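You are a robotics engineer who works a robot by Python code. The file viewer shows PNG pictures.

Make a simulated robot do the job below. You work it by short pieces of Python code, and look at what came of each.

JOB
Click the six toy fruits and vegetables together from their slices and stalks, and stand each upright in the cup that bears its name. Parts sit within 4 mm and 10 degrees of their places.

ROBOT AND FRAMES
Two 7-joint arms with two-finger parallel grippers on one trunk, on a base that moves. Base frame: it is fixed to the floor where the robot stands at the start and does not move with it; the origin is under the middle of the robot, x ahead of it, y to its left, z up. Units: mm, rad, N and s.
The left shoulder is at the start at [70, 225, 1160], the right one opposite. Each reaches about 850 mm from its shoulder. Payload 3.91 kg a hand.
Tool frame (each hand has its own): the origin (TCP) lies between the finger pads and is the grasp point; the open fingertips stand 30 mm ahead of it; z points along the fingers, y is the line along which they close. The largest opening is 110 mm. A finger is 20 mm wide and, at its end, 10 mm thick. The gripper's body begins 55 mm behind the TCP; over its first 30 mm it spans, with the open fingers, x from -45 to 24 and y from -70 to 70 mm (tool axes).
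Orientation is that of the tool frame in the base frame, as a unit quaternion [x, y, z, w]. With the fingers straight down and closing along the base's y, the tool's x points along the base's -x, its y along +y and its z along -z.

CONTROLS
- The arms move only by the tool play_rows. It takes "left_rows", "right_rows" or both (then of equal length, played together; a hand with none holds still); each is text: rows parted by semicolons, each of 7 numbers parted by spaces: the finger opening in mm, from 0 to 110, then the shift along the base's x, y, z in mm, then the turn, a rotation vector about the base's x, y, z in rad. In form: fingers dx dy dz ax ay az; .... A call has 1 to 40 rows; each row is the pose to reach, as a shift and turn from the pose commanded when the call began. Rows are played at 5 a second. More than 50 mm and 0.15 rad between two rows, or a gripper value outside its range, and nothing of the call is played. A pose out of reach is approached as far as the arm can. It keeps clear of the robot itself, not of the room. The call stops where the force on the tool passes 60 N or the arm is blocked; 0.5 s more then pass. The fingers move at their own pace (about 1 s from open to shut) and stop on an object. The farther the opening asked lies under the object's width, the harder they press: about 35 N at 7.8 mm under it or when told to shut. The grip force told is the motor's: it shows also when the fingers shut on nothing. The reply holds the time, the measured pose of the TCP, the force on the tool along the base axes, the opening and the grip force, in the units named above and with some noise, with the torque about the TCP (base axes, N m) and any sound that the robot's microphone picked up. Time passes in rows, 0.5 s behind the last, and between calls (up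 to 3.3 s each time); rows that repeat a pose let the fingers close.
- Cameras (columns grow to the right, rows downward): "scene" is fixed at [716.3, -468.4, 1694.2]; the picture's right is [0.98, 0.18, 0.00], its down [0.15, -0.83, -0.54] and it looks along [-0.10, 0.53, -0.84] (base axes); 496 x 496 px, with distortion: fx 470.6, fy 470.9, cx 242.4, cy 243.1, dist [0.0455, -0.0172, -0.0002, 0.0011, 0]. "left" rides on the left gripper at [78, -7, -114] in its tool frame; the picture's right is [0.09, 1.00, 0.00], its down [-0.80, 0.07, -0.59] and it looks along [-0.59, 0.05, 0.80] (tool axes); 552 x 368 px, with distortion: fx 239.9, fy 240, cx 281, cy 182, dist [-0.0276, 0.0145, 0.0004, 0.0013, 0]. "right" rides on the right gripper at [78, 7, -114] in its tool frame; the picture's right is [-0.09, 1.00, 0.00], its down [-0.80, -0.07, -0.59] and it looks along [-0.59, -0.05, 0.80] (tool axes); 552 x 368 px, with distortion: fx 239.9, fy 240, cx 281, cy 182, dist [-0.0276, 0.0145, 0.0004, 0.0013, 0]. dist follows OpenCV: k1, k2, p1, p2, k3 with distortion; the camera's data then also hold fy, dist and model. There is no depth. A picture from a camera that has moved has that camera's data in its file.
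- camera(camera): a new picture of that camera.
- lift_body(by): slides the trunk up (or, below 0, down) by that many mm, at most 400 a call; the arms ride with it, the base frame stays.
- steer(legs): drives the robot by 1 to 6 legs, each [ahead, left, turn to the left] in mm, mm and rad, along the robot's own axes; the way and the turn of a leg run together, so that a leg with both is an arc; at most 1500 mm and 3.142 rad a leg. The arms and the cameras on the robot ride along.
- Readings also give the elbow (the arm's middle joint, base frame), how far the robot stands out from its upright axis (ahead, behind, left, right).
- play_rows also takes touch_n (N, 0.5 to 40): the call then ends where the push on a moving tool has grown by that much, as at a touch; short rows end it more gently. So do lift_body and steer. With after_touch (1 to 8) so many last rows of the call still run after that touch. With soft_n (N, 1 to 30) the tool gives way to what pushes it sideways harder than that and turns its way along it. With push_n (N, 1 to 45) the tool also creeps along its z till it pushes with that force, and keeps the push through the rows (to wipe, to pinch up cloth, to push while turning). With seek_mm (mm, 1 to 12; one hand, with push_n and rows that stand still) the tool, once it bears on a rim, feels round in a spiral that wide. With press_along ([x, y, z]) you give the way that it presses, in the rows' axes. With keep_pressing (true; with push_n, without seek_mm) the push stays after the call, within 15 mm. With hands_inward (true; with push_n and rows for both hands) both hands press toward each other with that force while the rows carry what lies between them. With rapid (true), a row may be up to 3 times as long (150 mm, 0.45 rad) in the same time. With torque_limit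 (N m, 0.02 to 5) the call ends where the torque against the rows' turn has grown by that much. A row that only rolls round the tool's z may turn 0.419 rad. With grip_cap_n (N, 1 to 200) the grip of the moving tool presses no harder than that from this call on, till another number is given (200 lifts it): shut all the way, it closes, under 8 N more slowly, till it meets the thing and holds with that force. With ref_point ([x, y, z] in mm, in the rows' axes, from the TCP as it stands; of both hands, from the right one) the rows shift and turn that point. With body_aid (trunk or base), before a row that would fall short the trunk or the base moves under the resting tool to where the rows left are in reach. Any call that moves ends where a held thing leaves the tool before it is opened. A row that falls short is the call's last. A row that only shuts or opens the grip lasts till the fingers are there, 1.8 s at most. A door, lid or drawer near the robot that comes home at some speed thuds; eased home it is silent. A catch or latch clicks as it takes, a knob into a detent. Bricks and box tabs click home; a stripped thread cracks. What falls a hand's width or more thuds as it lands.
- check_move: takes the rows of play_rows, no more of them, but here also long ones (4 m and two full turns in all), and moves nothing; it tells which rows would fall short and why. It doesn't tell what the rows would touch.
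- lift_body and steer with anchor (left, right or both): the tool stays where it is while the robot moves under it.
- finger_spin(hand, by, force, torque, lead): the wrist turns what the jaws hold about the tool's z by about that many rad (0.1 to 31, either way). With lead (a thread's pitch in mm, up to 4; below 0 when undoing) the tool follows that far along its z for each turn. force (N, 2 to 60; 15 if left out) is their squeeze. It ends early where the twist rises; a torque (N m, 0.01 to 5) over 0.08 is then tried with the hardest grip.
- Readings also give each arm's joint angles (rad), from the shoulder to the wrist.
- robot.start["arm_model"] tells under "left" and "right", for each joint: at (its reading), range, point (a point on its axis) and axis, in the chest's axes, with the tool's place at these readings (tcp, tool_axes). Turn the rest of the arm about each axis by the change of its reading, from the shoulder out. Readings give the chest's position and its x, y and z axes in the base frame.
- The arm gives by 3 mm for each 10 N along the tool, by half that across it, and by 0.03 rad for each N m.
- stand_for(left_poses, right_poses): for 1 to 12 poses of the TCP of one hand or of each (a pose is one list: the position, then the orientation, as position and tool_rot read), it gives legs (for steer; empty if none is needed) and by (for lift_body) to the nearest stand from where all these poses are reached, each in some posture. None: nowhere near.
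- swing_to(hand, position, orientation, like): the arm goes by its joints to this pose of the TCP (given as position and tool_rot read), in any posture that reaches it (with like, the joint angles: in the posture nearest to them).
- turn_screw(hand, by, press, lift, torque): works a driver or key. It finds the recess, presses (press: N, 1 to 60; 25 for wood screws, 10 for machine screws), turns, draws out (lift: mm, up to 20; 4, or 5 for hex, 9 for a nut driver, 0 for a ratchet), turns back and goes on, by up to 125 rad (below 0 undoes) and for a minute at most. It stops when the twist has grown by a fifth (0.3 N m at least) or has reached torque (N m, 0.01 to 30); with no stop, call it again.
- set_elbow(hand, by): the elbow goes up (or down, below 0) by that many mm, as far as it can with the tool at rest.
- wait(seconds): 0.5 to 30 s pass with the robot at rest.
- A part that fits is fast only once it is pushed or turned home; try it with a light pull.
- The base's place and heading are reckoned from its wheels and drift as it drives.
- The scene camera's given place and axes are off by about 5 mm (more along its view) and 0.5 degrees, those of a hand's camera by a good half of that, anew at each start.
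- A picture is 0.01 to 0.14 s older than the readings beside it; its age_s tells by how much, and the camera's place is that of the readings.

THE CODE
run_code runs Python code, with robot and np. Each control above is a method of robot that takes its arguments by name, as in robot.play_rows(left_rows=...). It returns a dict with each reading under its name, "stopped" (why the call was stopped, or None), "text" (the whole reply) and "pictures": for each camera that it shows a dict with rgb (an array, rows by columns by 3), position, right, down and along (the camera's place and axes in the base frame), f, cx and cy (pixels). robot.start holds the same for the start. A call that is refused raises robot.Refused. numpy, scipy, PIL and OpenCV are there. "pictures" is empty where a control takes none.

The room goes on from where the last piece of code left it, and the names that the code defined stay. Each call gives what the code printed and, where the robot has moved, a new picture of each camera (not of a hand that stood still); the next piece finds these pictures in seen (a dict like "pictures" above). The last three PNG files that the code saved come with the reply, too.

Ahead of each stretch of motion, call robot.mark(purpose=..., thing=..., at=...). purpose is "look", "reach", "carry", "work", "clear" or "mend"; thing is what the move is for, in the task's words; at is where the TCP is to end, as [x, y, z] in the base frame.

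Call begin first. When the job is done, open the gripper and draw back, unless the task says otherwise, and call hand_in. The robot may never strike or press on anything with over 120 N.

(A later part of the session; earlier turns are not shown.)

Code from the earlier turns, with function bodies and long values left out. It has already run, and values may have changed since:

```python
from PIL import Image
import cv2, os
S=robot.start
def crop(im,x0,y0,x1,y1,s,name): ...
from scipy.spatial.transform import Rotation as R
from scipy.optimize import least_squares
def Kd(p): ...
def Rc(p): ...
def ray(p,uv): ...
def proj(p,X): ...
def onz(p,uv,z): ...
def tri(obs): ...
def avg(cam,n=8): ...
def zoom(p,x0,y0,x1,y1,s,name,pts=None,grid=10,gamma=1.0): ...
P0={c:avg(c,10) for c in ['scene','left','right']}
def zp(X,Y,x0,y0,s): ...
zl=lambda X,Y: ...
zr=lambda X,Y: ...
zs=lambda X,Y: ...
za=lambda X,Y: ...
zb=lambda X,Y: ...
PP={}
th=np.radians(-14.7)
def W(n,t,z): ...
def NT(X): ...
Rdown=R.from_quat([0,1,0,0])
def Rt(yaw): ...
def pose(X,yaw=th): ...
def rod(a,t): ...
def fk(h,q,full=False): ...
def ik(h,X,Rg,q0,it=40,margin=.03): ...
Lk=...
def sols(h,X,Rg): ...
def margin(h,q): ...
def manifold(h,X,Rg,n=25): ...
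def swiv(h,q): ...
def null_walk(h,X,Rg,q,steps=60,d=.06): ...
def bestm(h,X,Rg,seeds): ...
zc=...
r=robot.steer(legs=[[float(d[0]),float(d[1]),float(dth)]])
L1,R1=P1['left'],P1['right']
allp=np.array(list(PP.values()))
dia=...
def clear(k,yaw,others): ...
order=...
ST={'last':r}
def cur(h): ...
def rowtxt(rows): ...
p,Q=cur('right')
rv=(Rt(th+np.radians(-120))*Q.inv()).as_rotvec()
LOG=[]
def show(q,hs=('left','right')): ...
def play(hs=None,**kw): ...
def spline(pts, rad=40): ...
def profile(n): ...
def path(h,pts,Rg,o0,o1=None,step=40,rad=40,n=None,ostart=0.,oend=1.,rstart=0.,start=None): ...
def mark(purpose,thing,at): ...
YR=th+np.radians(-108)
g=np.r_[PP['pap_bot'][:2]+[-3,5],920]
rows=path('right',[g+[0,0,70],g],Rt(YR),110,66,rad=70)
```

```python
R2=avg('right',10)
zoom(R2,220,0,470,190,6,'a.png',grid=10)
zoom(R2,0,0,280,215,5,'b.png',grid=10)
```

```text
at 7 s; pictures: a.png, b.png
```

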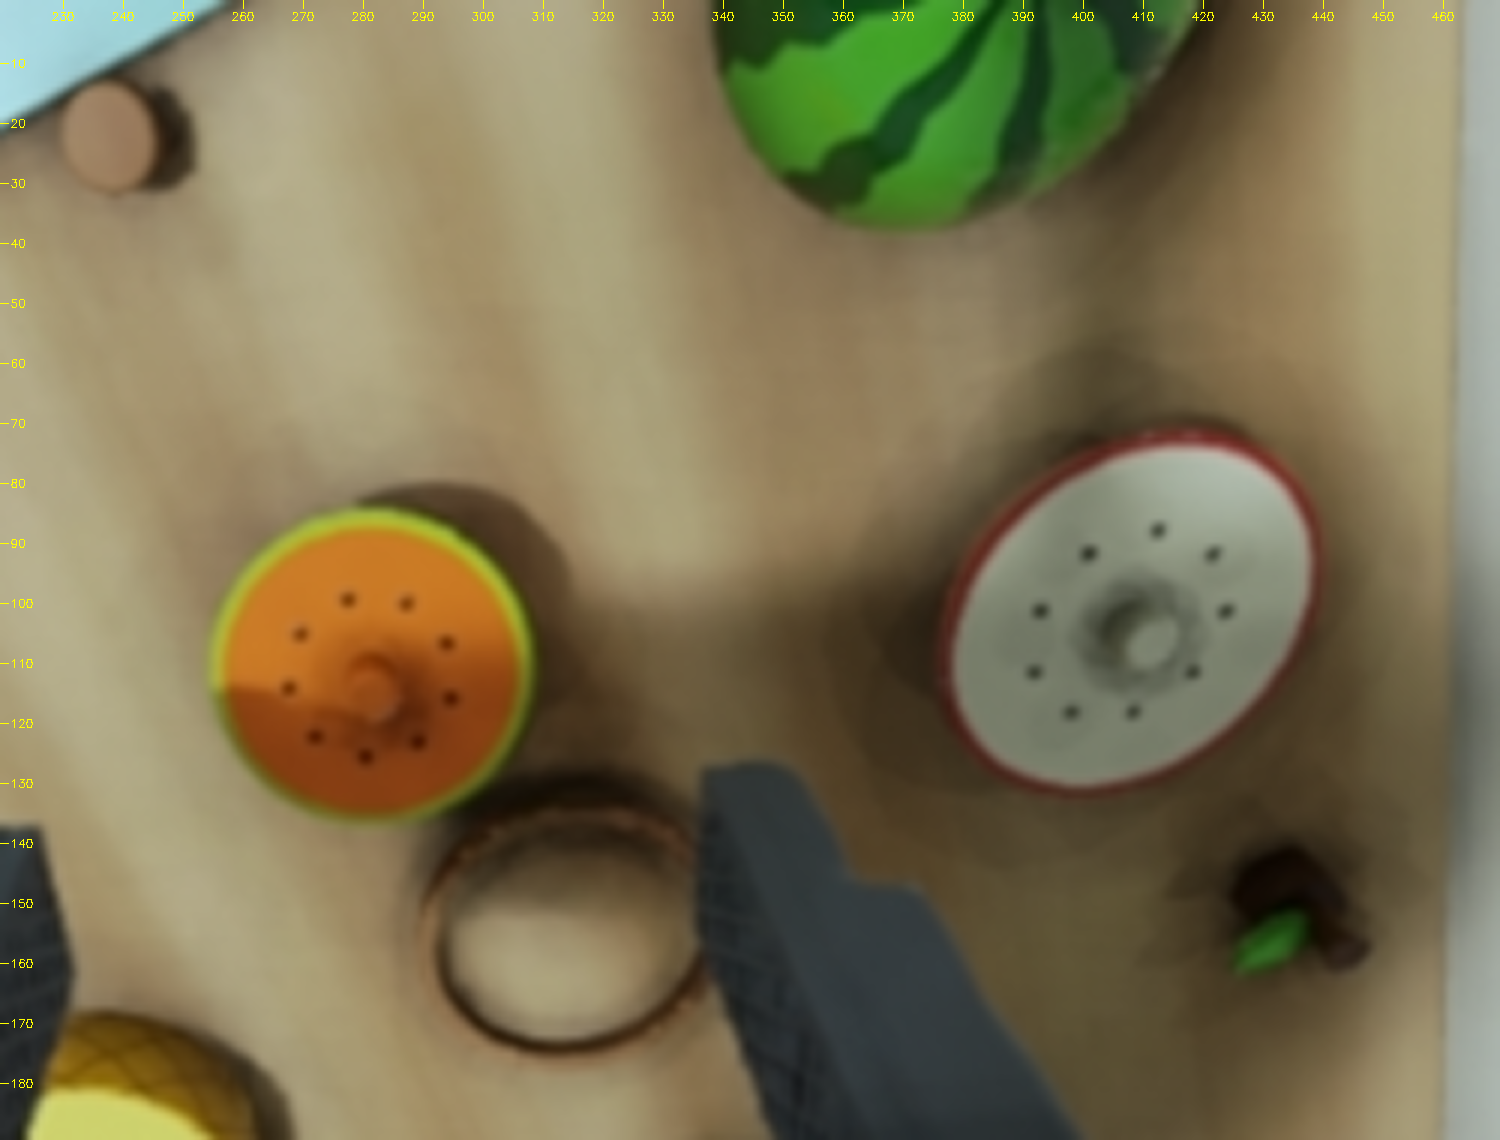

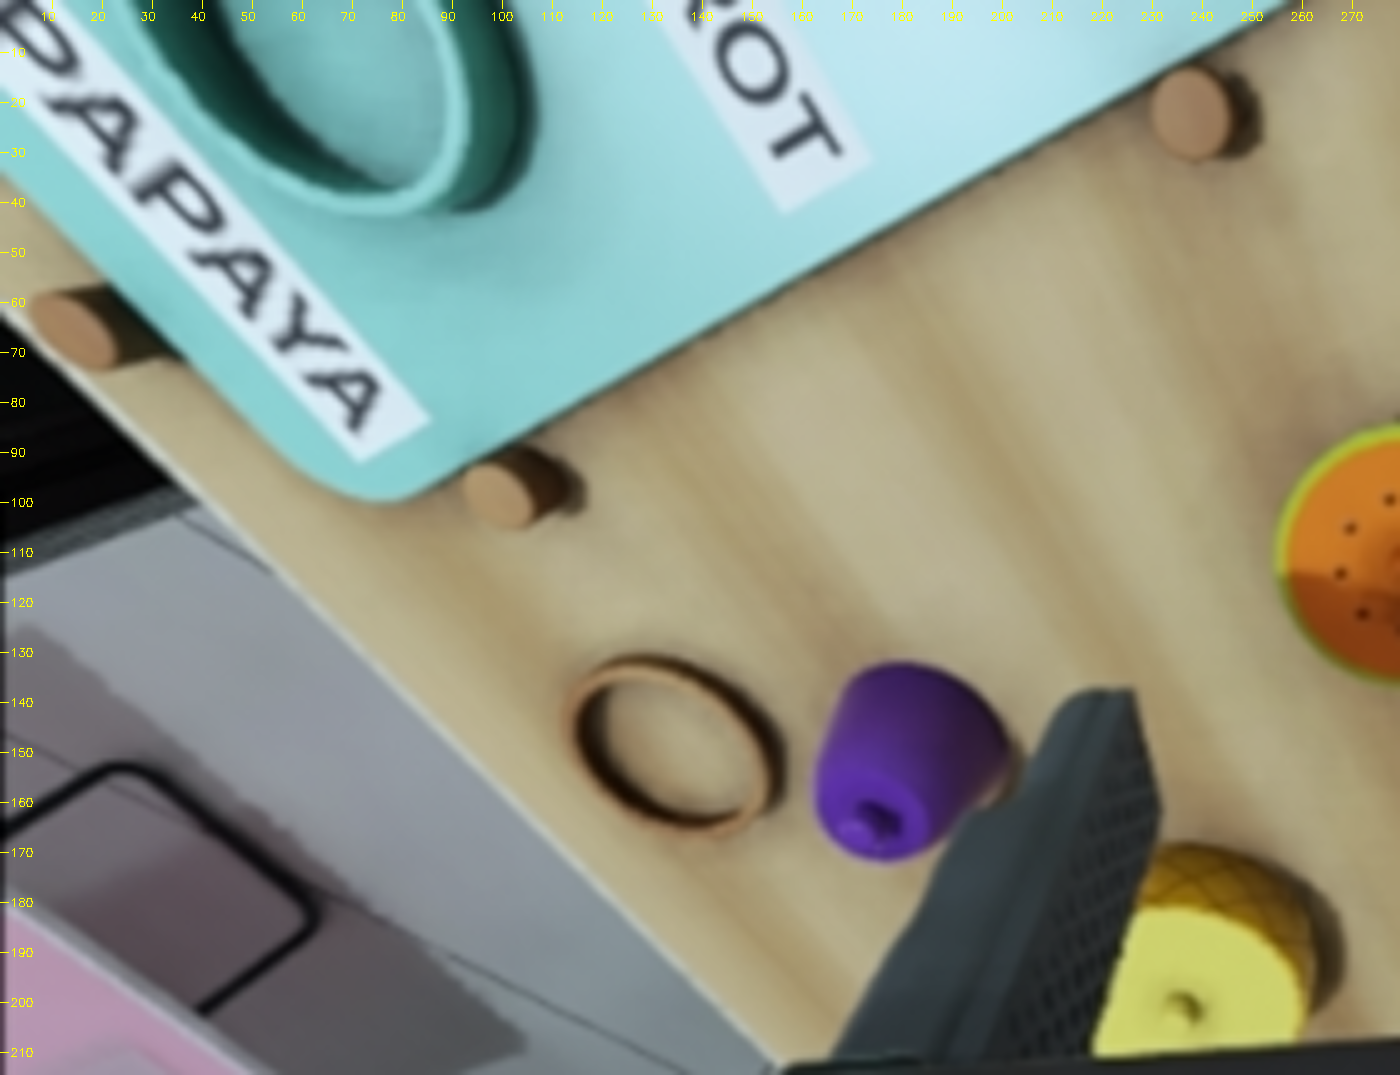

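```python
from scipy.ndimage import map_coordinates, gaussian_filter
def lab(p):
    if '_lab' not in p:
        l=cv2.cvtColor(p['rgb'].astype(np.float32)/255,cv2.COLOR_RGB2Lab);l[...,0]*=.8
        p['_lab']=np.stack([gaussian_filter(l[...,i],.4) for i in range(3)],-1)
        from scipy.ndimage import spline_filter
        p['_spl']=[spline_filter(p['_lab'][...,i].astype(float),3) for i in range(3)]
    return p['_lab']
def samp(p,uv):
    lab(p);sh=uv.shape[:-1];u=uv.reshape(-1,2)
    return np.stack([map_coordinates(p['_spl'][i],[u[:,1],u[:,0]],order=3,prefilter=False,mode='nearest') for i in range(3)],-1).reshape(*sh,3)
def circ(c,r,a,ax=None):
    if ax is None: return np.array(c)+r*np.c_[np.cos(a),np.sin(a),0*a]
    e1=np.array([1.,0,0]);e1-=ax*(ax@e1);e1/=np.linalg.norm(e1);e2=np.cross(ax,e1)
    return np.array(c)+r*(np.outer(np.cos(a),e1)+np.outer(np.sin(a),e2))
def edges(p,uv,nrm,w,sig=None):
    s=np.arange(-w-.3,w+.31,.15)
    I=samp(p,uv[:,None]+nrm[:,None]*s[None,:,None]);G=np.linalg.norm(np.gradient(I,axis=1),axis=2)/.15
    Gw=G*np.exp(-.5*(s/(sig or w))**2)
    pk=(G[:,1:-1]>=G[:,:-2])&(G[:,1:-1]>=G[:,2:]);sc_=np.where(pk,Gw[:,1:-1],-1);j=sc_.argmax(1)+1;i=np.arange(len(uv))
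    a,b,c=G[i,j-1],G[i,j],G[i,j+1];off=s[j]+.15*.5*(a-c)/np.minimum(a-2*b+c,-1e-9)
    ok=sc_.max(1)>0
    H,Wd=p['rgb'].shape[:2];ok&=(uv[:,0]>2)&(uv[:,0]<Wd-3)&(uv[:,1]>2)&(uv[:,1]<H-3)
    return uv+nrm*np.clip(off,-w-.3,w+.3)[:,None],np.where(ok,b,0)
def cnorm(p,c,r,a,ax=None):
    uv=proj(p,circ(c,r,a,ax));t=proj(p,circ(c,r,a+1e-3,ax))-uv;n=np.c_[t[:,1],-t[:,0]];n/=np.linalg.norm(n,axis=1)[:,None]
    if np.mean(np.sum(n*(uv-proj(p,np.array(c,float))),1))<0:n=-n
    return uv,n
def fitc(p,c,r,search=4,rsearch=1.0,a=None,fixr=False,mask=None,gmin=2.0):
    c=np.array(c,float);a=np.linspace(0,2*np.pi,90,endpoint=False) if a is None else a
    mm=np.linalg.norm(c-p['position'])/p['f']
    if search>0:
        l=lab(p);gx=cv2.Sobel(l,cv2.CV_32F,1,0)/8;gy=cv2.Sobel(l,cv2.CV_32F,0,1)/8;best=(-1,)
        for dr in np.arange(-rsearch,rsearch+.01,.5*mm) if rsearch>0 else [0]:
            uv,n=cnorm(p,c,r+dr,a);ds=np.arange(-search,search+.01,.5);D=np.array(np.meshgrid(ds,ds)).reshape(2,-1).T
            U=(uv[None]+D[:,None]).astype(np.float32)
            gg=cv2.remap(gx,U[...,0],U[...,1],cv2.INTER_LINEAR)*n[None,:,0,None]+cv2.remap(gy,U[...,0],U[...,1],cv2.INTER_LINEAR)*n[None,:,1,None]
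            sc_=np.sqrt(np.linalg.norm(gg,axis=2)).mean(1)
            if sc_.max()>best[0]:best=(sc_.max(),D[sc_.argmax()],dr)
        c=onz(p,proj(p,c)+best[1],c[2]);r=r+best[2]
    for w in (1.5,1.1,.9):
        uv,n=cnorm(p,c,r,a);e,g=edges(p,uv,n,w);ok=g>gmin
        if mask is not None: ok&=mask(e)
        wt=np.sqrt(np.minimum(g[ok]/np.median(g[ok]),1));E=onz(p,e[ok],c[2])
        f=lambda x:wt*(np.linalg.norm(E[:,:2]-x[:2],axis=1)-(r if fixr else x[2]))/mm
        s=least_squares(f,[c[0],c[1],r],loss='cauchy',f_scale=.25);c[:2]=s.x[:2]
        if not fixr:r=s.x[2]
    return dict(c=c,r=r,e=e[ok],res=np.median(np.abs(s.fun)),n=int(ok.sum()),uv=proj(p,c),ang=r/np.linalg.norm(c-p['position']))
def tile(p,fits,s=7,name='a.png',pad=5,size=300):
    ims=[]
    for k,(pp,f) in fits.items():
        e=f['e'];m=(e.max(0)+e.min(0))/2;hw=int((e.max(0)-e.min(0)).max()/2+pad)+1;ss=size/(2*hw)
        M=np.array([[ss,0,size/2-ss*m[0]],[0,ss,size/2-ss*m[1]]]);im=cv2.warpAffine(pp['rgb'],M,(size,size),flags=cv2.INTER_CUBIC)
        for q in e: cv2.circle(im,tuple(np.round(M@[*q,1]).astype(int).tolist()),1,(255,0,255),-1)
        if 'curve' in f: cv=f['curve']
        else: cv=proj(pp,circ(f['c'],f['r'],np.linspace(0,6.283,40)))
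        for q in cv: cv2.circle(im,tuple(np.round(M@[*q,1]).astype(int).tolist()),1,(0,255,255),-1)
        cv2.putText(im,str(k),(3,14),0,.45,(255,255,0),1);ims.append(im)
    nc=min(len(ims),1500//size)
    while len(ims)%nc: ims.append(np.zeros_like(ims[0]))
    Image.fromarray(np.vstack([np.hstack(ims[i:i+nc]) for i in range(0,len(ims),nc)])).save(name)
V={'sc':dict(P0['scene'],cam='scene'),'L1':dict(L1,cam='left'),'R1':dict(R1,cam='right'),'R2':dict(R2,cam='right')}
zL=lambda X,Y:zp(X,Y,0,0,3.6);zR=lambda X,Y:zp(X,Y,80,10,3.3);z2a=lambda X,Y:zp(X,Y,220,0,6);z2b=lambda X,Y:zp(X,Y,0,0,5)
# hand-picked seeds: feature -> {view: pixel}
seed={'d1':{'sc':zs(217,745),'R1':zR(474,216),'R2':z2b(500,493)},
'd2':{'sc':zs(584,894),'R1':zR(525,446),'R2':z2b(1192,114),'L1':zL(117,336)},
'd3':{'sc':zs(167,597),'R1':zR(550,116),'R2':z2b(73,331)},
'd4':{'sc':zs(745,829),'L1':zL(270,440),'R1':zR(609,496)},
'd5':{'sc':zs(404,177),'R1':zR(997,66)},'d6':{'sc':zs(544,126),'R1':zR(1079,153),'L1':zL(816,29)},
'd7':{'sc':zs(873,241),'L1':zL(828,401),'R1':zR(1035,403)},'d8':{'sc':zs(938,367),'L1':zL(734,478)},
'i_melon':{'sc':zs(488,168),'R1':zR(1031,125)},'i_apple':{'sc':zs(393,344),'R1':zR(837,146)},'i_pap':{'sc':zs(287,534),'R1':zR(646,165)},
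'i_pine':{'sc':zs(711,246),'R1':zR(1002,313),'L1':zL(764,260)},'i_aub':{'sc':zs(624,428),'R1':zR(832,327),'L1':zL(528,238)},'i_car':{'sc':zs(529,629),'R1':zR(664,344),'L1':zL(289,220)},
'pap_bot':{'sc':zb(194,428),'R2':z2a(372,672)},'apple_bot':{'sc':zb(449,656),'R2':z2a(1131,620),'R1':zR(406,601)},
'pine_mid':{'sc':zc(618,521),'R1':zR(255,356),'R2':z2b(1187,1005)},'pine_bot':{'sc':za(624,999),'R1':zR(815,544)},
'aub_bot':{'sc':za(711,756),'L1':zL(757,568)},'aub_mid':{'sc':za(546,495),'L1':zL(927,423),'R1':zR(1127,408)},
'melon_bot':{'sc':za(499,119),'L1':zL(1354,283),'R1':zR(1494,251)},'carrot_bot':{'sc':za(136,312),'R1':zR(1236,117)},
'aub_top':{'sc':zc(638,229),'R2':z2b(878,818)},
'ring1':{'sc':zc(512,141),'R1':zR(374,195),'R2':z2b(672,748)},'ring5':{'sc':za(348,470),'L1':zL(951,241),'R1':zR(1146,277)},'ring2':{'sc':zc(523,852),'R1':zR(158,372)},
'cup_melon':{'sc':zs(560,252),'R1':zR(959,227),'L1':zL(659,108)},'cup_apple':{'sc':zs(465,437),'R1':zR(773,243),'L1':zL(396,80)},'cup_pap':{'sc':zs(361,637),'R1':zR(590,263)},
'cup_pine':{'sc':zs(792,333),'L1':zL(690,361)},'cup_aub':{'sc':zs(704,520),'R1':zR(776,409),'L1':zL(461,346)},'cup_carrot':{'sc':zs(612,718),'R1':zR(614,430),'L1':zL(212,333)}}
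CAL={'scene':np.zeros(6),'left':np.zeros(6),'right':np.zeros(6)}
def cal(p,x=None,xv=None):
    x=CAL[p['cam']] if x is None else x
    if xv is not None:x=x+xv
    M=Rc(p);q=dict(p);q['position']=p['position']+M.T@x[:3];M2=cv2.Rodrigues(x[3:]/1000.)[0].T@M
    q['right'],q['down'],q['along']=M2;return q
OBS={(v,k):dict(uv=np.array(uv),s=.5) for k,d in seed.items() for v,uv in d.items()}
FE={k:tri([(V[v],np.array(uv)) for v,uv in d.items()])[0] for k,d in seed.items()}
DV={}
def ba(verbose=True):
    ks=sorted({k for v,k in OBS});vs=sorted({v for v,k in OBS if v!='sc'});cams=['scene','left','right']
    byv={v:[k for vv,k in OBS if vv==v] for v in vs+['sc']}
    x0=np.r_[np.concatenate([CAL[c] for c in cams]),np.concatenate([DV.get(v,np.zeros(6)) for v in vs]),np.concatenate([FE[k] for k in ks])]
    o1=18+6*len(vs);ki={k:i for i,k in enumerate(ks)}
    from scipy.sparse import lil_matrix
    def f(x,sp=None):
        F=x[o1:].reshape(-1,3);out=[x[:6]/[6,6,10,10,10,10],x[6:18]/np.tile([3,3,3,5,5,5],2),x[18:o1]/np.tile([.2,.2,.2,1,1,1],len(vs))]
        row=o1
        if sp is not None:
            for i in range(o1):sp[i,i]=1
        for v,kk in byv.items():
            ci=cams.index(V[v]['cam']);vi=vs.index(v) if v!='sc' else None
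            p=cal(V[v],x[6*ci:6*ci+6],None if vi is None else x[18+6*vi:24+6*vi])
            uv=proj(p,F[[ki[k] for k in kk]]).reshape(-1,2)
            out.append(((uv-[OBS[v,k]['uv'] for k in kk])/np.array([OBS[v,k]['s'] for k in kk])[:,None]).ravel())
            if sp is not None:
                for k in kk:
                    sp[row:row+2,6*ci:6*ci+6]=1;sp[row:row+2,o1+3*ki[k]:o1+3*ki[k]+3]=1
                    if vi is not None: sp[row:row+2,18+6*vi:24+6*vi]=1
                    row+=2
        return np.concatenate(out)
    sp=lil_matrix((len(f(x0)),len(x0)));f(x0,sp)
    from scipy.optimize._numdiff import approx_derivative
    s=least_squares(f,x0,jac=lambda x:approx_derivative(f,x,sparsity=sp,abs_step=1e-3,method='2-point').toarray(),loss='soft_l1',f_scale=1.5,max_nfev=30)
    x=s.x;sd=np.sqrt(np.diag(np.linalg.pinv(s.jac.T@s.jac)))
    for i,c in enumerate(cams):CAL[c]=x[6*i:6*i+6];print(c,CAL[c].round(2),'+-',sd[6*i:6*i+6].round(2))
    for i,v in enumerate(vs):DV[v]=x[18+6*i:24+6*i]
    for k in ks:FE[k]=x[o1+3*ki[k]:o1+3*ki[k]+3]
    if verbose:
        for k in ks: print(k,FE[k].round(1),sd[o1+3*ki[k]:o1+3*ki[k]+3].round(1),{v:tuple((proj(view(v),FE[k])-OBS[v,k]['uv']).round(1).tolist()) for v,kk in OBS if kk==k} if verbose>1 else '')
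def view(v):
    lab(V[v]);return cal(V[v],None,DV.get(v))
ba(2)
```

```text
Traceback (most recent call last):
  File "code18", line 75, in <module>
    'pine_mid':{'sc':zc(618,521),'R1':zR(255,356),'R2':z2b(1187,1005)},'pine_bot':{'sc':za(624,999),'R1':zR(815,544)},
                     ~~^^^^^^^^^
TypeError: 'int' object is not callable
at 7 s; pictures: none, as the robot has not moved
```

```python
zc=lambda X,Y:zp(X,Y,160,275,8)
seed={'d1':{'sc':zs(217,745),'R1':zR(474,216),'R2':z2b(500,493)},
'd2':{'sc':zs(584,894),'R1':zR(525,446),'R2':z2b(1192,114),'L1':zL(117,336)},
'd3':{'sc':zs(167,597),'R1':zR(550,116),'R2':z2b(73,331)},
'd4':{'sc':zs(745,829),'L1':zL(270,440),'R1':zR(609,496)},
'd5':{'sc':zs(404,177),'R1':zR(997,66)},'d6':{'sc':zs(544,126),'R1':zR(1079,153),'L1':zL(816,29)},
'd7':{'sc':zs(873,241),'L1':zL(828,401),'R1':zR(1035,403)},'d8':{'sc':zs(938,367),'L1':zL(734,478)},
'i_melon':{'sc':zs(488,168),'R1':zR(1031,125)},'i_apple':{'sc':zs(393,344),'R1':zR(837,146)},'i_pap':{'sc':zs(287,534),'R1':zR(646,165)},
'i_pine':{'sc':zs(711,246),'R1':zR(1002,313),'L1':zL(764,260)},'i_aub':{'sc':zs(624,428),'R1':zR(832,327),'L1':zL(528,238)},'i_car':{'sc':zs(529,629),'R1':zR(664,344),'L1':zL(289,220)},
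'pap_bot':{'sc':zb(194,428),'R2':z2a(372,672)},'apple_bot':{'sc':zb(449,656),'R2':z2a(1131,620),'R1':zR(406,601)},
'pine_mid':{'sc':zc(618,521),'R1':zR(255,356),'R2':z2b(1187,1005)},'pine_bot':{'sc':za(624,999),'R1':zR(815,544)},
'aub_bot':{'sc':za(711,756),'L1':zL(757,568)},'aub_mid':{'sc':za(546,495),'L1':zL(927,423),'R1':zR(1127,408)},
'melon_bot':{'sc':za(499,119),'L1':zL(1354,283),'R1':zR(1494,251)},'carrot_bot':{'sc':za(136,312),'R1':zR(1236,117)},
'aub_top':{'sc':zc(638,229),'R2':z2b(878,818)},
'ring1':{'sc':zc(512,141),'R1':zR(374,195),'R2':z2b(672,748)},'ring5':{'sc':za(348,470),'L1':zL(951,241),'R1':zR(1146,277)},'ring2':{'sc':zc(523,852),'R1':zR(158,372)},
'cup_melon':{'sc':zs(560,252),'R1':zR(959,227),'L1':zL(659,108)},'cup_apple':{'sc':zs(465,437),'R1':zR(773,243),'L1':zL(396,80)},'cup_pap':{'sc':zs(361,637),'R1':zR(590,263)},
'cup_pine':{'sc':zs(792,333),'L1':zL(690,361)},'cup_aub':{'sc':zs(704,520),'R1':zR(776,409),'L1':zL(461,346)},'cup_carrot':{'sc':zs(612,718),'R1':zR(614,430),'L1':zL(212,333)}}
CAL={'scene':np.zeros(6),'left':np.zeros(6),'right':np.zeros(6)}
def cal(p,x=None,xv=None):
    x=CAL[p['cam']] if x is None else x
    if xv is not None:x=x+xv
    M=Rc(p);q=dict(p);q['position']=p['position']+M.T@x[:3];M2=cv2.Rodrigues(x[3:]/1000.)[0].T@M
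    q['right'],q['down'],q['along']=M2;return q
OBS={(v,k):dict(uv=np.array(uv),s=.5) for k,d in seed.items() for v,uv in d.items()}
FE={k:tri([(V[v],np.array(uv)) for v,uv in d.items()])[0] for k,d in seed.items()}
DV={}
from scipy.sparse import lil_matrix
from scipy.optimize._numdiff import approx_derivative
def ba(verbose=True):
    ks=sorted({k for v,k in OBS});vs=sorted({v for v,k in OBS if v!='sc'});cams=['scene','left','right']
    byv={v:[k for vv,k in OBS if vv==v] for v in vs+['sc']}
    x0=np.r_[np.concatenate([CAL[c] for c in cams]),np.concatenate([DV.get(v,np.zeros(6)) for v in vs]),np.concatenate([FE[k] for k in ks])]
    o1=18+6*len(vs);ki={k:i for i,k in enumerate(ks)}
    def f(x,sp=None):
        F=x[o1:].reshape(-1,3);out=[x[:6]/[6,6,10,10,10,10],x[6:18]/np.tile([3,3,3,5,5,5],2),x[18:o1]/np.tile([.2,.2,.2,1,1,1],len(vs))]
        row=o1
        if sp is not None:
            for i in range(o1):sp[i,i]=1
        for v,kk in byv.items():
            ci=cams.index(V[v]['cam']);vi=vs.index(v) if v!='sc' else None
            p=cal(V[v],x[6*ci:6*ci+6],None if vi is None else x[18+6*vi:24+6*vi])
            uv=proj(p,F[[ki[k] for k in kk]]).reshape(-1,2)
            out.append(((uv-[OBS[v,k]['uv'] for k in kk])/np.array([OBS[v,k]['s'] for k in kk])[:,None]).ravel())
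            if sp is not None:
                for k in kk:
                    sp[row:row+2,6*ci:6*ci+6]=1;sp[row:row+2,o1+3*ki[k]:o1+3*ki[k]+3]=1
                    if vi is not None: sp[row:row+2,18+6*vi:24+6*vi]=1
                    row+=2
        return np.concatenate(out)
    sp=lil_matrix((len(f(x0)),len(x0)));f(x0,sp)
    s=least_squares(f,x0,jac=lambda x:approx_derivative(f,x,sparsity=sp,abs_step=1e-3,method='2-point').toarray(),loss='soft_l1',f_scale=1.5,max_nfev=30)
    x=s.x;sd=np.sqrt(np.diag(np.linalg.pinv(s.jac.T@s.jac)))
    for i,c in enumerate(cams):CAL[c]=x[6*i:6*i+6];print(c,CAL[c].round(2),'+-',sd[6*i:6*i+6].round(2))
    for i,v in enumerate(vs):DV[v]=x[18+6*i:24+6*i]
    for k in ks:FE[k]=x[o1+3*ki[k]:o1+3*ki[k]+3]
    if verbose:
        for k in ks: print(k,FE[k].round(1),sd[o1+3*ki[k]:o1+3*ki[k]+3].round(1),{v:tuple((proj(view(v),FE[k])-OBS[v,k]['uv']).round(1).tolist()) for v,kk in OBS if kk==k} if verbose>1 else '')
def view(v):
    lab(V[v]);return cal(V[v],None,DV.get(v))
ba(2)
```

```text
scene [ 0.99 -3.15  0.79  4.35 -1.86 -4.57] +- [4.5  4.17 4.38 4.23 4.56 4.47]
left [-2.3   1.39  3.3  -1.36  2.67 -4.16] +- [2.35 2.24 2.46 4.44 4.11 3.94]
right [-2.01  3.11  0.65 -1.46  1.57  4.54] +- [1.44 2.23 2.1  3.84 3.43 3.66]
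apple_bot [ 833.2 -152.8  836.9] [1.4 1.4 3.3] {'sc': (-0.0, -0.1), 'R2': (0.1, 0.0), 'R1': (0.0, -0.3)}
aub_bot [908.1 224.4 842.9] [2.  1.8 3.6] {'sc': (0.1, -0.0), 'L1': (-0.0, -0.1)}
aub_mid [849.4 323.8 845.3] [2.  2.  3.8] {'sc': (-0.1, 0.1), 'L1': (0.0, -0.1), 'R1': (0.1, 0.3)}
aub_top [638.5 -68.7 844.9] [1.3 0.9 3.3] {'sc': (0.2, 0.5), 'R2': (-0.2, 0.0)}
carrot_bot [703.1 366.  863. ] [1.9 2.7 4.7] {'sc': (-0.1, 0.1), 'R1': (0.1, 0.1)}
cup_apple [693.5 154.9 826.7] [1.1 1.2 3.4] {'sc': (-0.2, 0.0), 'R1': (0.1, -0.2), 'L1': (-0.1, 0.3)}
cup_aub [785.7 130.2 832. ] [1.3 1.3 3.5] {'sc': (0.2, 0.0), 'R1': (0.0, 0.1), 'L1': (-0.0, -0.2)}
cup_carrot [761.   35.7 841.1] [1.1 1.1 3.4] {'sc': (0.1, 0.0), 'R1': (0.1, 0.3), 'L1': (0.0, -0.3)}
cup_melon [718.7 249.  828.7] [1.3 1.5 3.6] {'sc': (0.1, -0.2), 'R1': (-0.2, -0.3), 'L1': (0.0, 0.2)}
cup_pap [669.   59.  829.8] [1.1 1.1 3.7] {'sc': (-0.3, 0.1), 'R1': (0.1, 0.1)}
cup_pine [810.4 224.6 828.8] [1.6 1.6 3.7] {'sc': (-0.1, 0.0), 'L1': (0.0, 0.1)}
d1 [626.   10.7 825.6] [0.9 0.8 3.2] {'sc': (-0.0, -0.8), 'R1': (0.3, -0.0), 'R2': (0.2, 0.2)}
d2 [759.  -24.5 823.5] [1.1 0.9 3.5] {'sc': (-0.4, 0.1), 'R1': (0.4, -0.1), 'R2': (-0.1, 0.2), 'L1': (0.1, 0.9)}
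d3 [597.1  66.3 825.3] [0.9 1.1 3.2] {'sc': (-0.1, -0.2), 'R1': (-0.8, -0.0), 'R2': (0.0, -0.3)}
d4 [811.7  10.6 823.5] [1.3 1.2 3.5] {'sc': (0.1, 0.1), 'L1': (-0.1, -0.2), 'R1': (0.2, 0.1)}
d5 [652.4 277.7 825.5] [1.5 1.9 4.5] {'sc': (-0.0, 0.0), 'R1': (0.0, 0.0)}
d6 [705.3 313.5 825. ] [1.5 1.8 3.8] {'sc': (0.3, 0.5), 'R1': (0.4, -0.1), 'L1': (-0.2, -0.0)}
d7 [838.8 278.7 826. ] [1.9 1.8 3.8] {'sc': (0.1, -0.2), 'L1': (0.1, -0.1), 'R1': (-0.3, 0.1)}
d8 [867.8 222.2 824.3] [1.9 1.7 3.7] {'sc': (0.3, -0.1), 'L1': (-0.1, -0.2)}
i_apple [660.8 198.3 820.4] [1.3 1.5 4.1] {'sc': (0.2, -0.0), 'R1': (-0.1, -0.1)}
i_aub [752.3 174.2 821.1] [1.3 1.3 3.5] {'sc': (-0.1, -0.0), 'R1': (-0.0, 0.1), 'L1': (0.0, 0.0)}
i_car [728.7  79.5 820.1] [1.1 1.1 3.5] {'sc': (0.2, 0.1), 'R1': (0.0, 0.1), 'L1': (-0.0, -0.2)}
i_melon [684.9 292.2 821.3] [1.6 2.1 4.5] {'sc': (0.0, -0.0), 'R1': (-0.0, -0.0)}
i_pap [635.4 103.8 820.8] [1.1 1.2 3.8] {'sc': (0.1, -0.0), 'R1': (-0.1, -0.1)}
i_pine [777.4 268.  821.2] [1.6 1.6 3.7] {'sc': (0.3, 0.1), 'R1': (0.1, -0.1), 'L1': (-0.1, -0.1)}
melon_bot [821.3 504.  845.6] [2.6 3.4 4.9] {'sc': (-0.5, -0.0), 'L1': (0.2, 0.1), 'R1': (-0.1, 0.2)}
pap_bot [746.2 -93.5 838.6] [1.1 1.  3.5] {'sc': (-0.2, -0.1), 'R2': (0.1, -0.0)}
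pine_bot [885.2 128.7 838.1] [1.9 1.6 3.9] {'sc': (-0.0, 0.0), 'R1': (0.0, 0.0)}
pine_mid [ 647.1 -141.1  838.3] [1.  1.  3.2] {'sc': (0.1, 0.3), 'R1': (-0.6, 0.4), 'R2': (-0.4, -0.3)}
ring1 [598.6 -36.4 819.2] [0.9 0.8 3.2] {'sc': (-0.0, -0.3), 'R1': (0.0, -0.1), 'R2': (0.2, 0.0)}
ring2 [ 638.2 -215.6  816.7] [1.2 1.3 3.8] {'sc': (-0.1, 0.0), 'R1': (0.0, 0.0)}
ring5 [784.4 346.6 820.3] [1.8 2.  4. ] {'sc': (-0.2, 0.0), 'L1': (-0.0, 0.3), 'R1': (0.0, -0.2)}
at 7 s; pictures: none, as the robot has not moved
```

```python
# nominal camera in tool frame from the start readings
def camtool(h):
    p=P0[h];X=np.array(S[h+'_position']);Q=R.from_quat(S[h+'_tool_rot'])
    return Q.inv().apply(p['position']-X),Q.inv().apply(Rc(p))
for h in ['left','right']: print(h,camtool(h))
def nomcam(h):
    sg=1 if h=='right' else -1
    al=np.array([-78,-7*sg,114-9.]);al=np.array([-.5905,-.053*sg,.8053]);rt=np.array([-.0894*sg,.996,0]);al/=np.linalg.norm(al);rt-=al*(rt@al);rt/=np.linalg.norm(rt)
    return np.array([78,7.*sg,-114]),np.array([rt,np.cross(al,rt),al])
def toolcam(p):
    q=dict(p);pos,M=nomcam(p['cam']);q['position']=pos;q['right'],q['down'],q['along']=M;return q
def tips(o): return np.array([[x,s*(o/2+t),30] for s in (-1,1) for t in (0,10) for x in (10,-10)])
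ims=[]
for v,o in [('R1',110.1),('R2',67.9),('L1',110.2)]:
    tc=cal(toolcam(V[v]));uv=proj(tc,tips(o));row=[]
    for j in (0,4):
        m=uv[j:j+2].mean(0).round()
        row.append(zoom(V[v],m[0]-22,m[1]-22,m[0]+22,m[1]+22,11,None,pts=uv,grid=5,gamma=.6))
    ims.append(np.vstack(row));print(v,uv.round(1).tolist())
Image.fromarray(np.hstack(ims)).save('a.png')
```

```text
left (array([  77.3,   -7.8, -114.7]), array([[ 8.86091037e-02,  9.96066078e-01,  8.91709365e-04],
       [-8.02310456e-01,  7.19032640e-02, -5.92560421e-01],
       [-5.90293451e-01,  5.17908200e-02,  8.05525513e-01]]))
right (array([  76.5,    6.3, -115.1]), array([[-0.0897413 ,  0.99596306,  0.00202126],
       [-0.80106265, -0.07097356, -0.59435796],
       [-0.59181512, -0.05495761,  0.80419807]]))
R1 [[199.6, 137.7], [207.7, 163.1], [185.1, 139.0], [194.1, 164.3], [367.8, 122.8], [364.3, 150.3], [383.6, 121.5], [379.0, 149.1]]
R2 [[230.8, 134.8], [236.8, 160.7], [215.9, 136.2], [223.0, 161.9], [334.7, 125.6], [333.6, 152.7], [350.3, 124.3], [348.1, 151.6]]
L1 [[198.5, 124.6], [201.6, 152.4], [182.5, 123.3], [186.7, 151.2], [369.5, 139.6], [360.6, 165.3], [384.2, 140.9], [374.4, 166.5]]
at 7 s; pictures: a.png
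```

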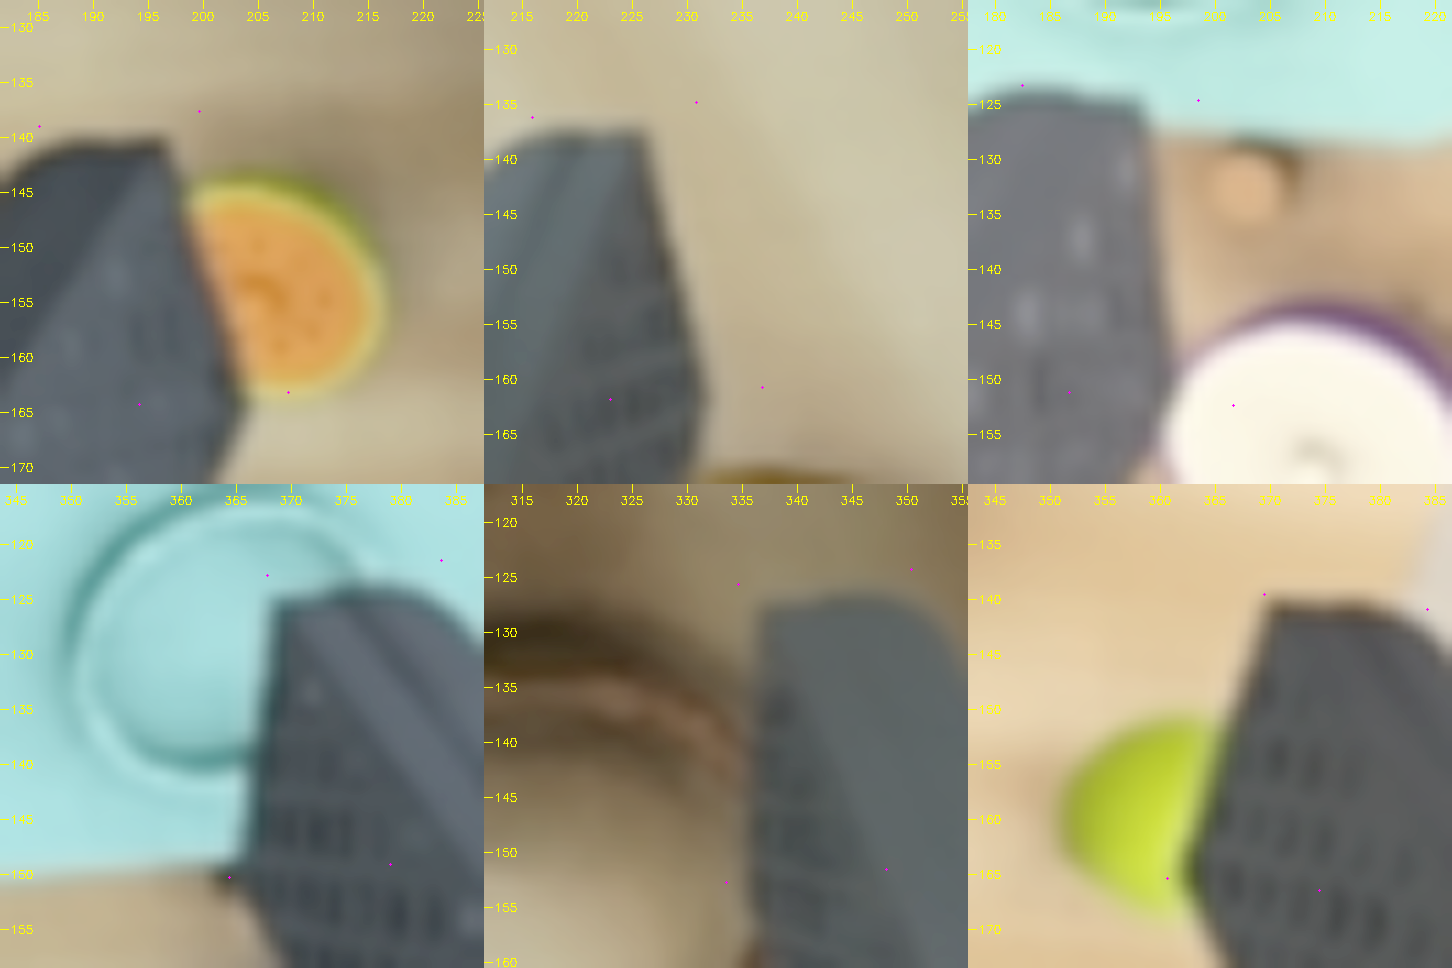

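```python
def camrel(p,q,h):
    X=np.array(q[h+'_position']);Q=R.from_quat(q[h+'_tool_rot'])
    return Q.inv().apply(p['position']-X).round(2),Q.inv().apply(Rc(p)).round(4).tolist()
print(camrel(L1,r,'left'));print(camrel(R1,r,'right'));print(camrel(R2,LOG[0][1],'right'))
print(seen['right']['position'],R2['position'],R2['age_s'])
RAD={'pap_bot':21.3,'apple_bot':23.2,'pine_mid':27,'pine_bot':27,'aub_bot':24.5,'aub_mid':16.5,'melon_bot':26.5,'carrot_bot':14}
fits={}
for (v,k) in list(OBS):
    if k in RAD:
        p=view(v);f=fitc(p,onz(p,OBS[v,k]['uv'],FE[k][2]),RAD[k],search=1,rsearch=.7);fits[v+' '+k]=(p,f)
        print(v,k,f['c'].round(1),round(f['r'],2),round(f['res'],2),f['n'],(f['uv']-OBS[v,k]['uv']).round(2))
tile(None,fits)
```

```text
(array([  76.28,   -6.61, -112.6 ]), [[0.0889, 0.996, 0.0], [-0.8002, 0.0714, -0.5955], [-0.5931, 0.0529, 0.8034]])
(array([  75.53,    7.71, -113.64]), [[-0.0897, 0.996, 0.0003], [-0.8005, -0.0719, -0.595], [-0.5926, -0.0536, 0.8037]])
(array([  78.41,    8.02, -114.18]), [[-0.0899, 0.9959, 0.0012], [-0.7997, -0.0715, -0.5961], [-0.5936, -0.0546, 0.8029]])
[ 794.   -34.9 1033.4] [ 794.   -34.9 1033.4] 0.024
sc pap_bot [746.5 -94.2 838.6] 21.53 0.12 90 [-0.09  0.25]
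R2 pap_bot [746.3 -93.1 838.6] 21.69 0.19 79 [-0.15 -0.45]
sc apple_bot [ 833.  -151.8  836.9] 23.79 0.06 90 [-0.08 -0.62]
R2 apple_bot [ 832.5 -153.5  836.9] 23.81 0.05 90 [-0.48  1.17]
R1 apple_bot [ 834.5 -153.8  836.9] 23.96 0.12 90 [-0.03  0.23]
sc pine_mid [ 646.6 -140.6  838.3] 27.13 0.07 90 [-0.05 -0.03]
R1 pine_mid [ 647.4 -141.3  838.3] 26.51 0.11 90 [-0.57  0.6 ]
R2 pine_mid [ 647.2 -141.1  838.3] 25.87 0.26 48 [-0.3  -0.32]
sc pine_bot [885.  129.3 838.1] 26.53 0.09 90 [-0.1  -0.25]
R1 pine_bot [886.  128.3 838.1] 26.71 0.07 90 [-0.06  0.3 ]
sc aub_bot [907.5 224.2 842.9] 23.55 0.09 90 [-0.18  0.01]
L1 aub_bot [907.6 223.8 842.9] 23.64 0.09 90 [-0.45 -0.26]
sc aub_mid [849.  323.6 845.3] 16.9 0.12 90 [-0.3   0.14]
L1 aub_mid [849.  323.5 845.3] 17.25 0.07 90 [-0.21 -0.36]
R1 aub_mid [849.2 323.7 845.3] 17.36 0.09 90 [-0.01  0.21]
sc melon_bot [822.1 502.9 845.6] 28.09 0.25 90 [-0.24  0.29]
L1 melon_bot [821.6 503.7 845.6] 27.15 0.15 90 [-0.03  0.28]
R1 melon_bot [821.5 503.7 845.6] 27.34 0.08 75 [-0.34  0.31]
sc carrot_bot [703.3 366.3 863. ] 15.08 0.12 90 [-0.03  0.01]
R1 carrot_bot [703.5 367.2 863. ] 15.12 0.06 90 [0.99 0.07]
at 7 s; pictures: a.png
```

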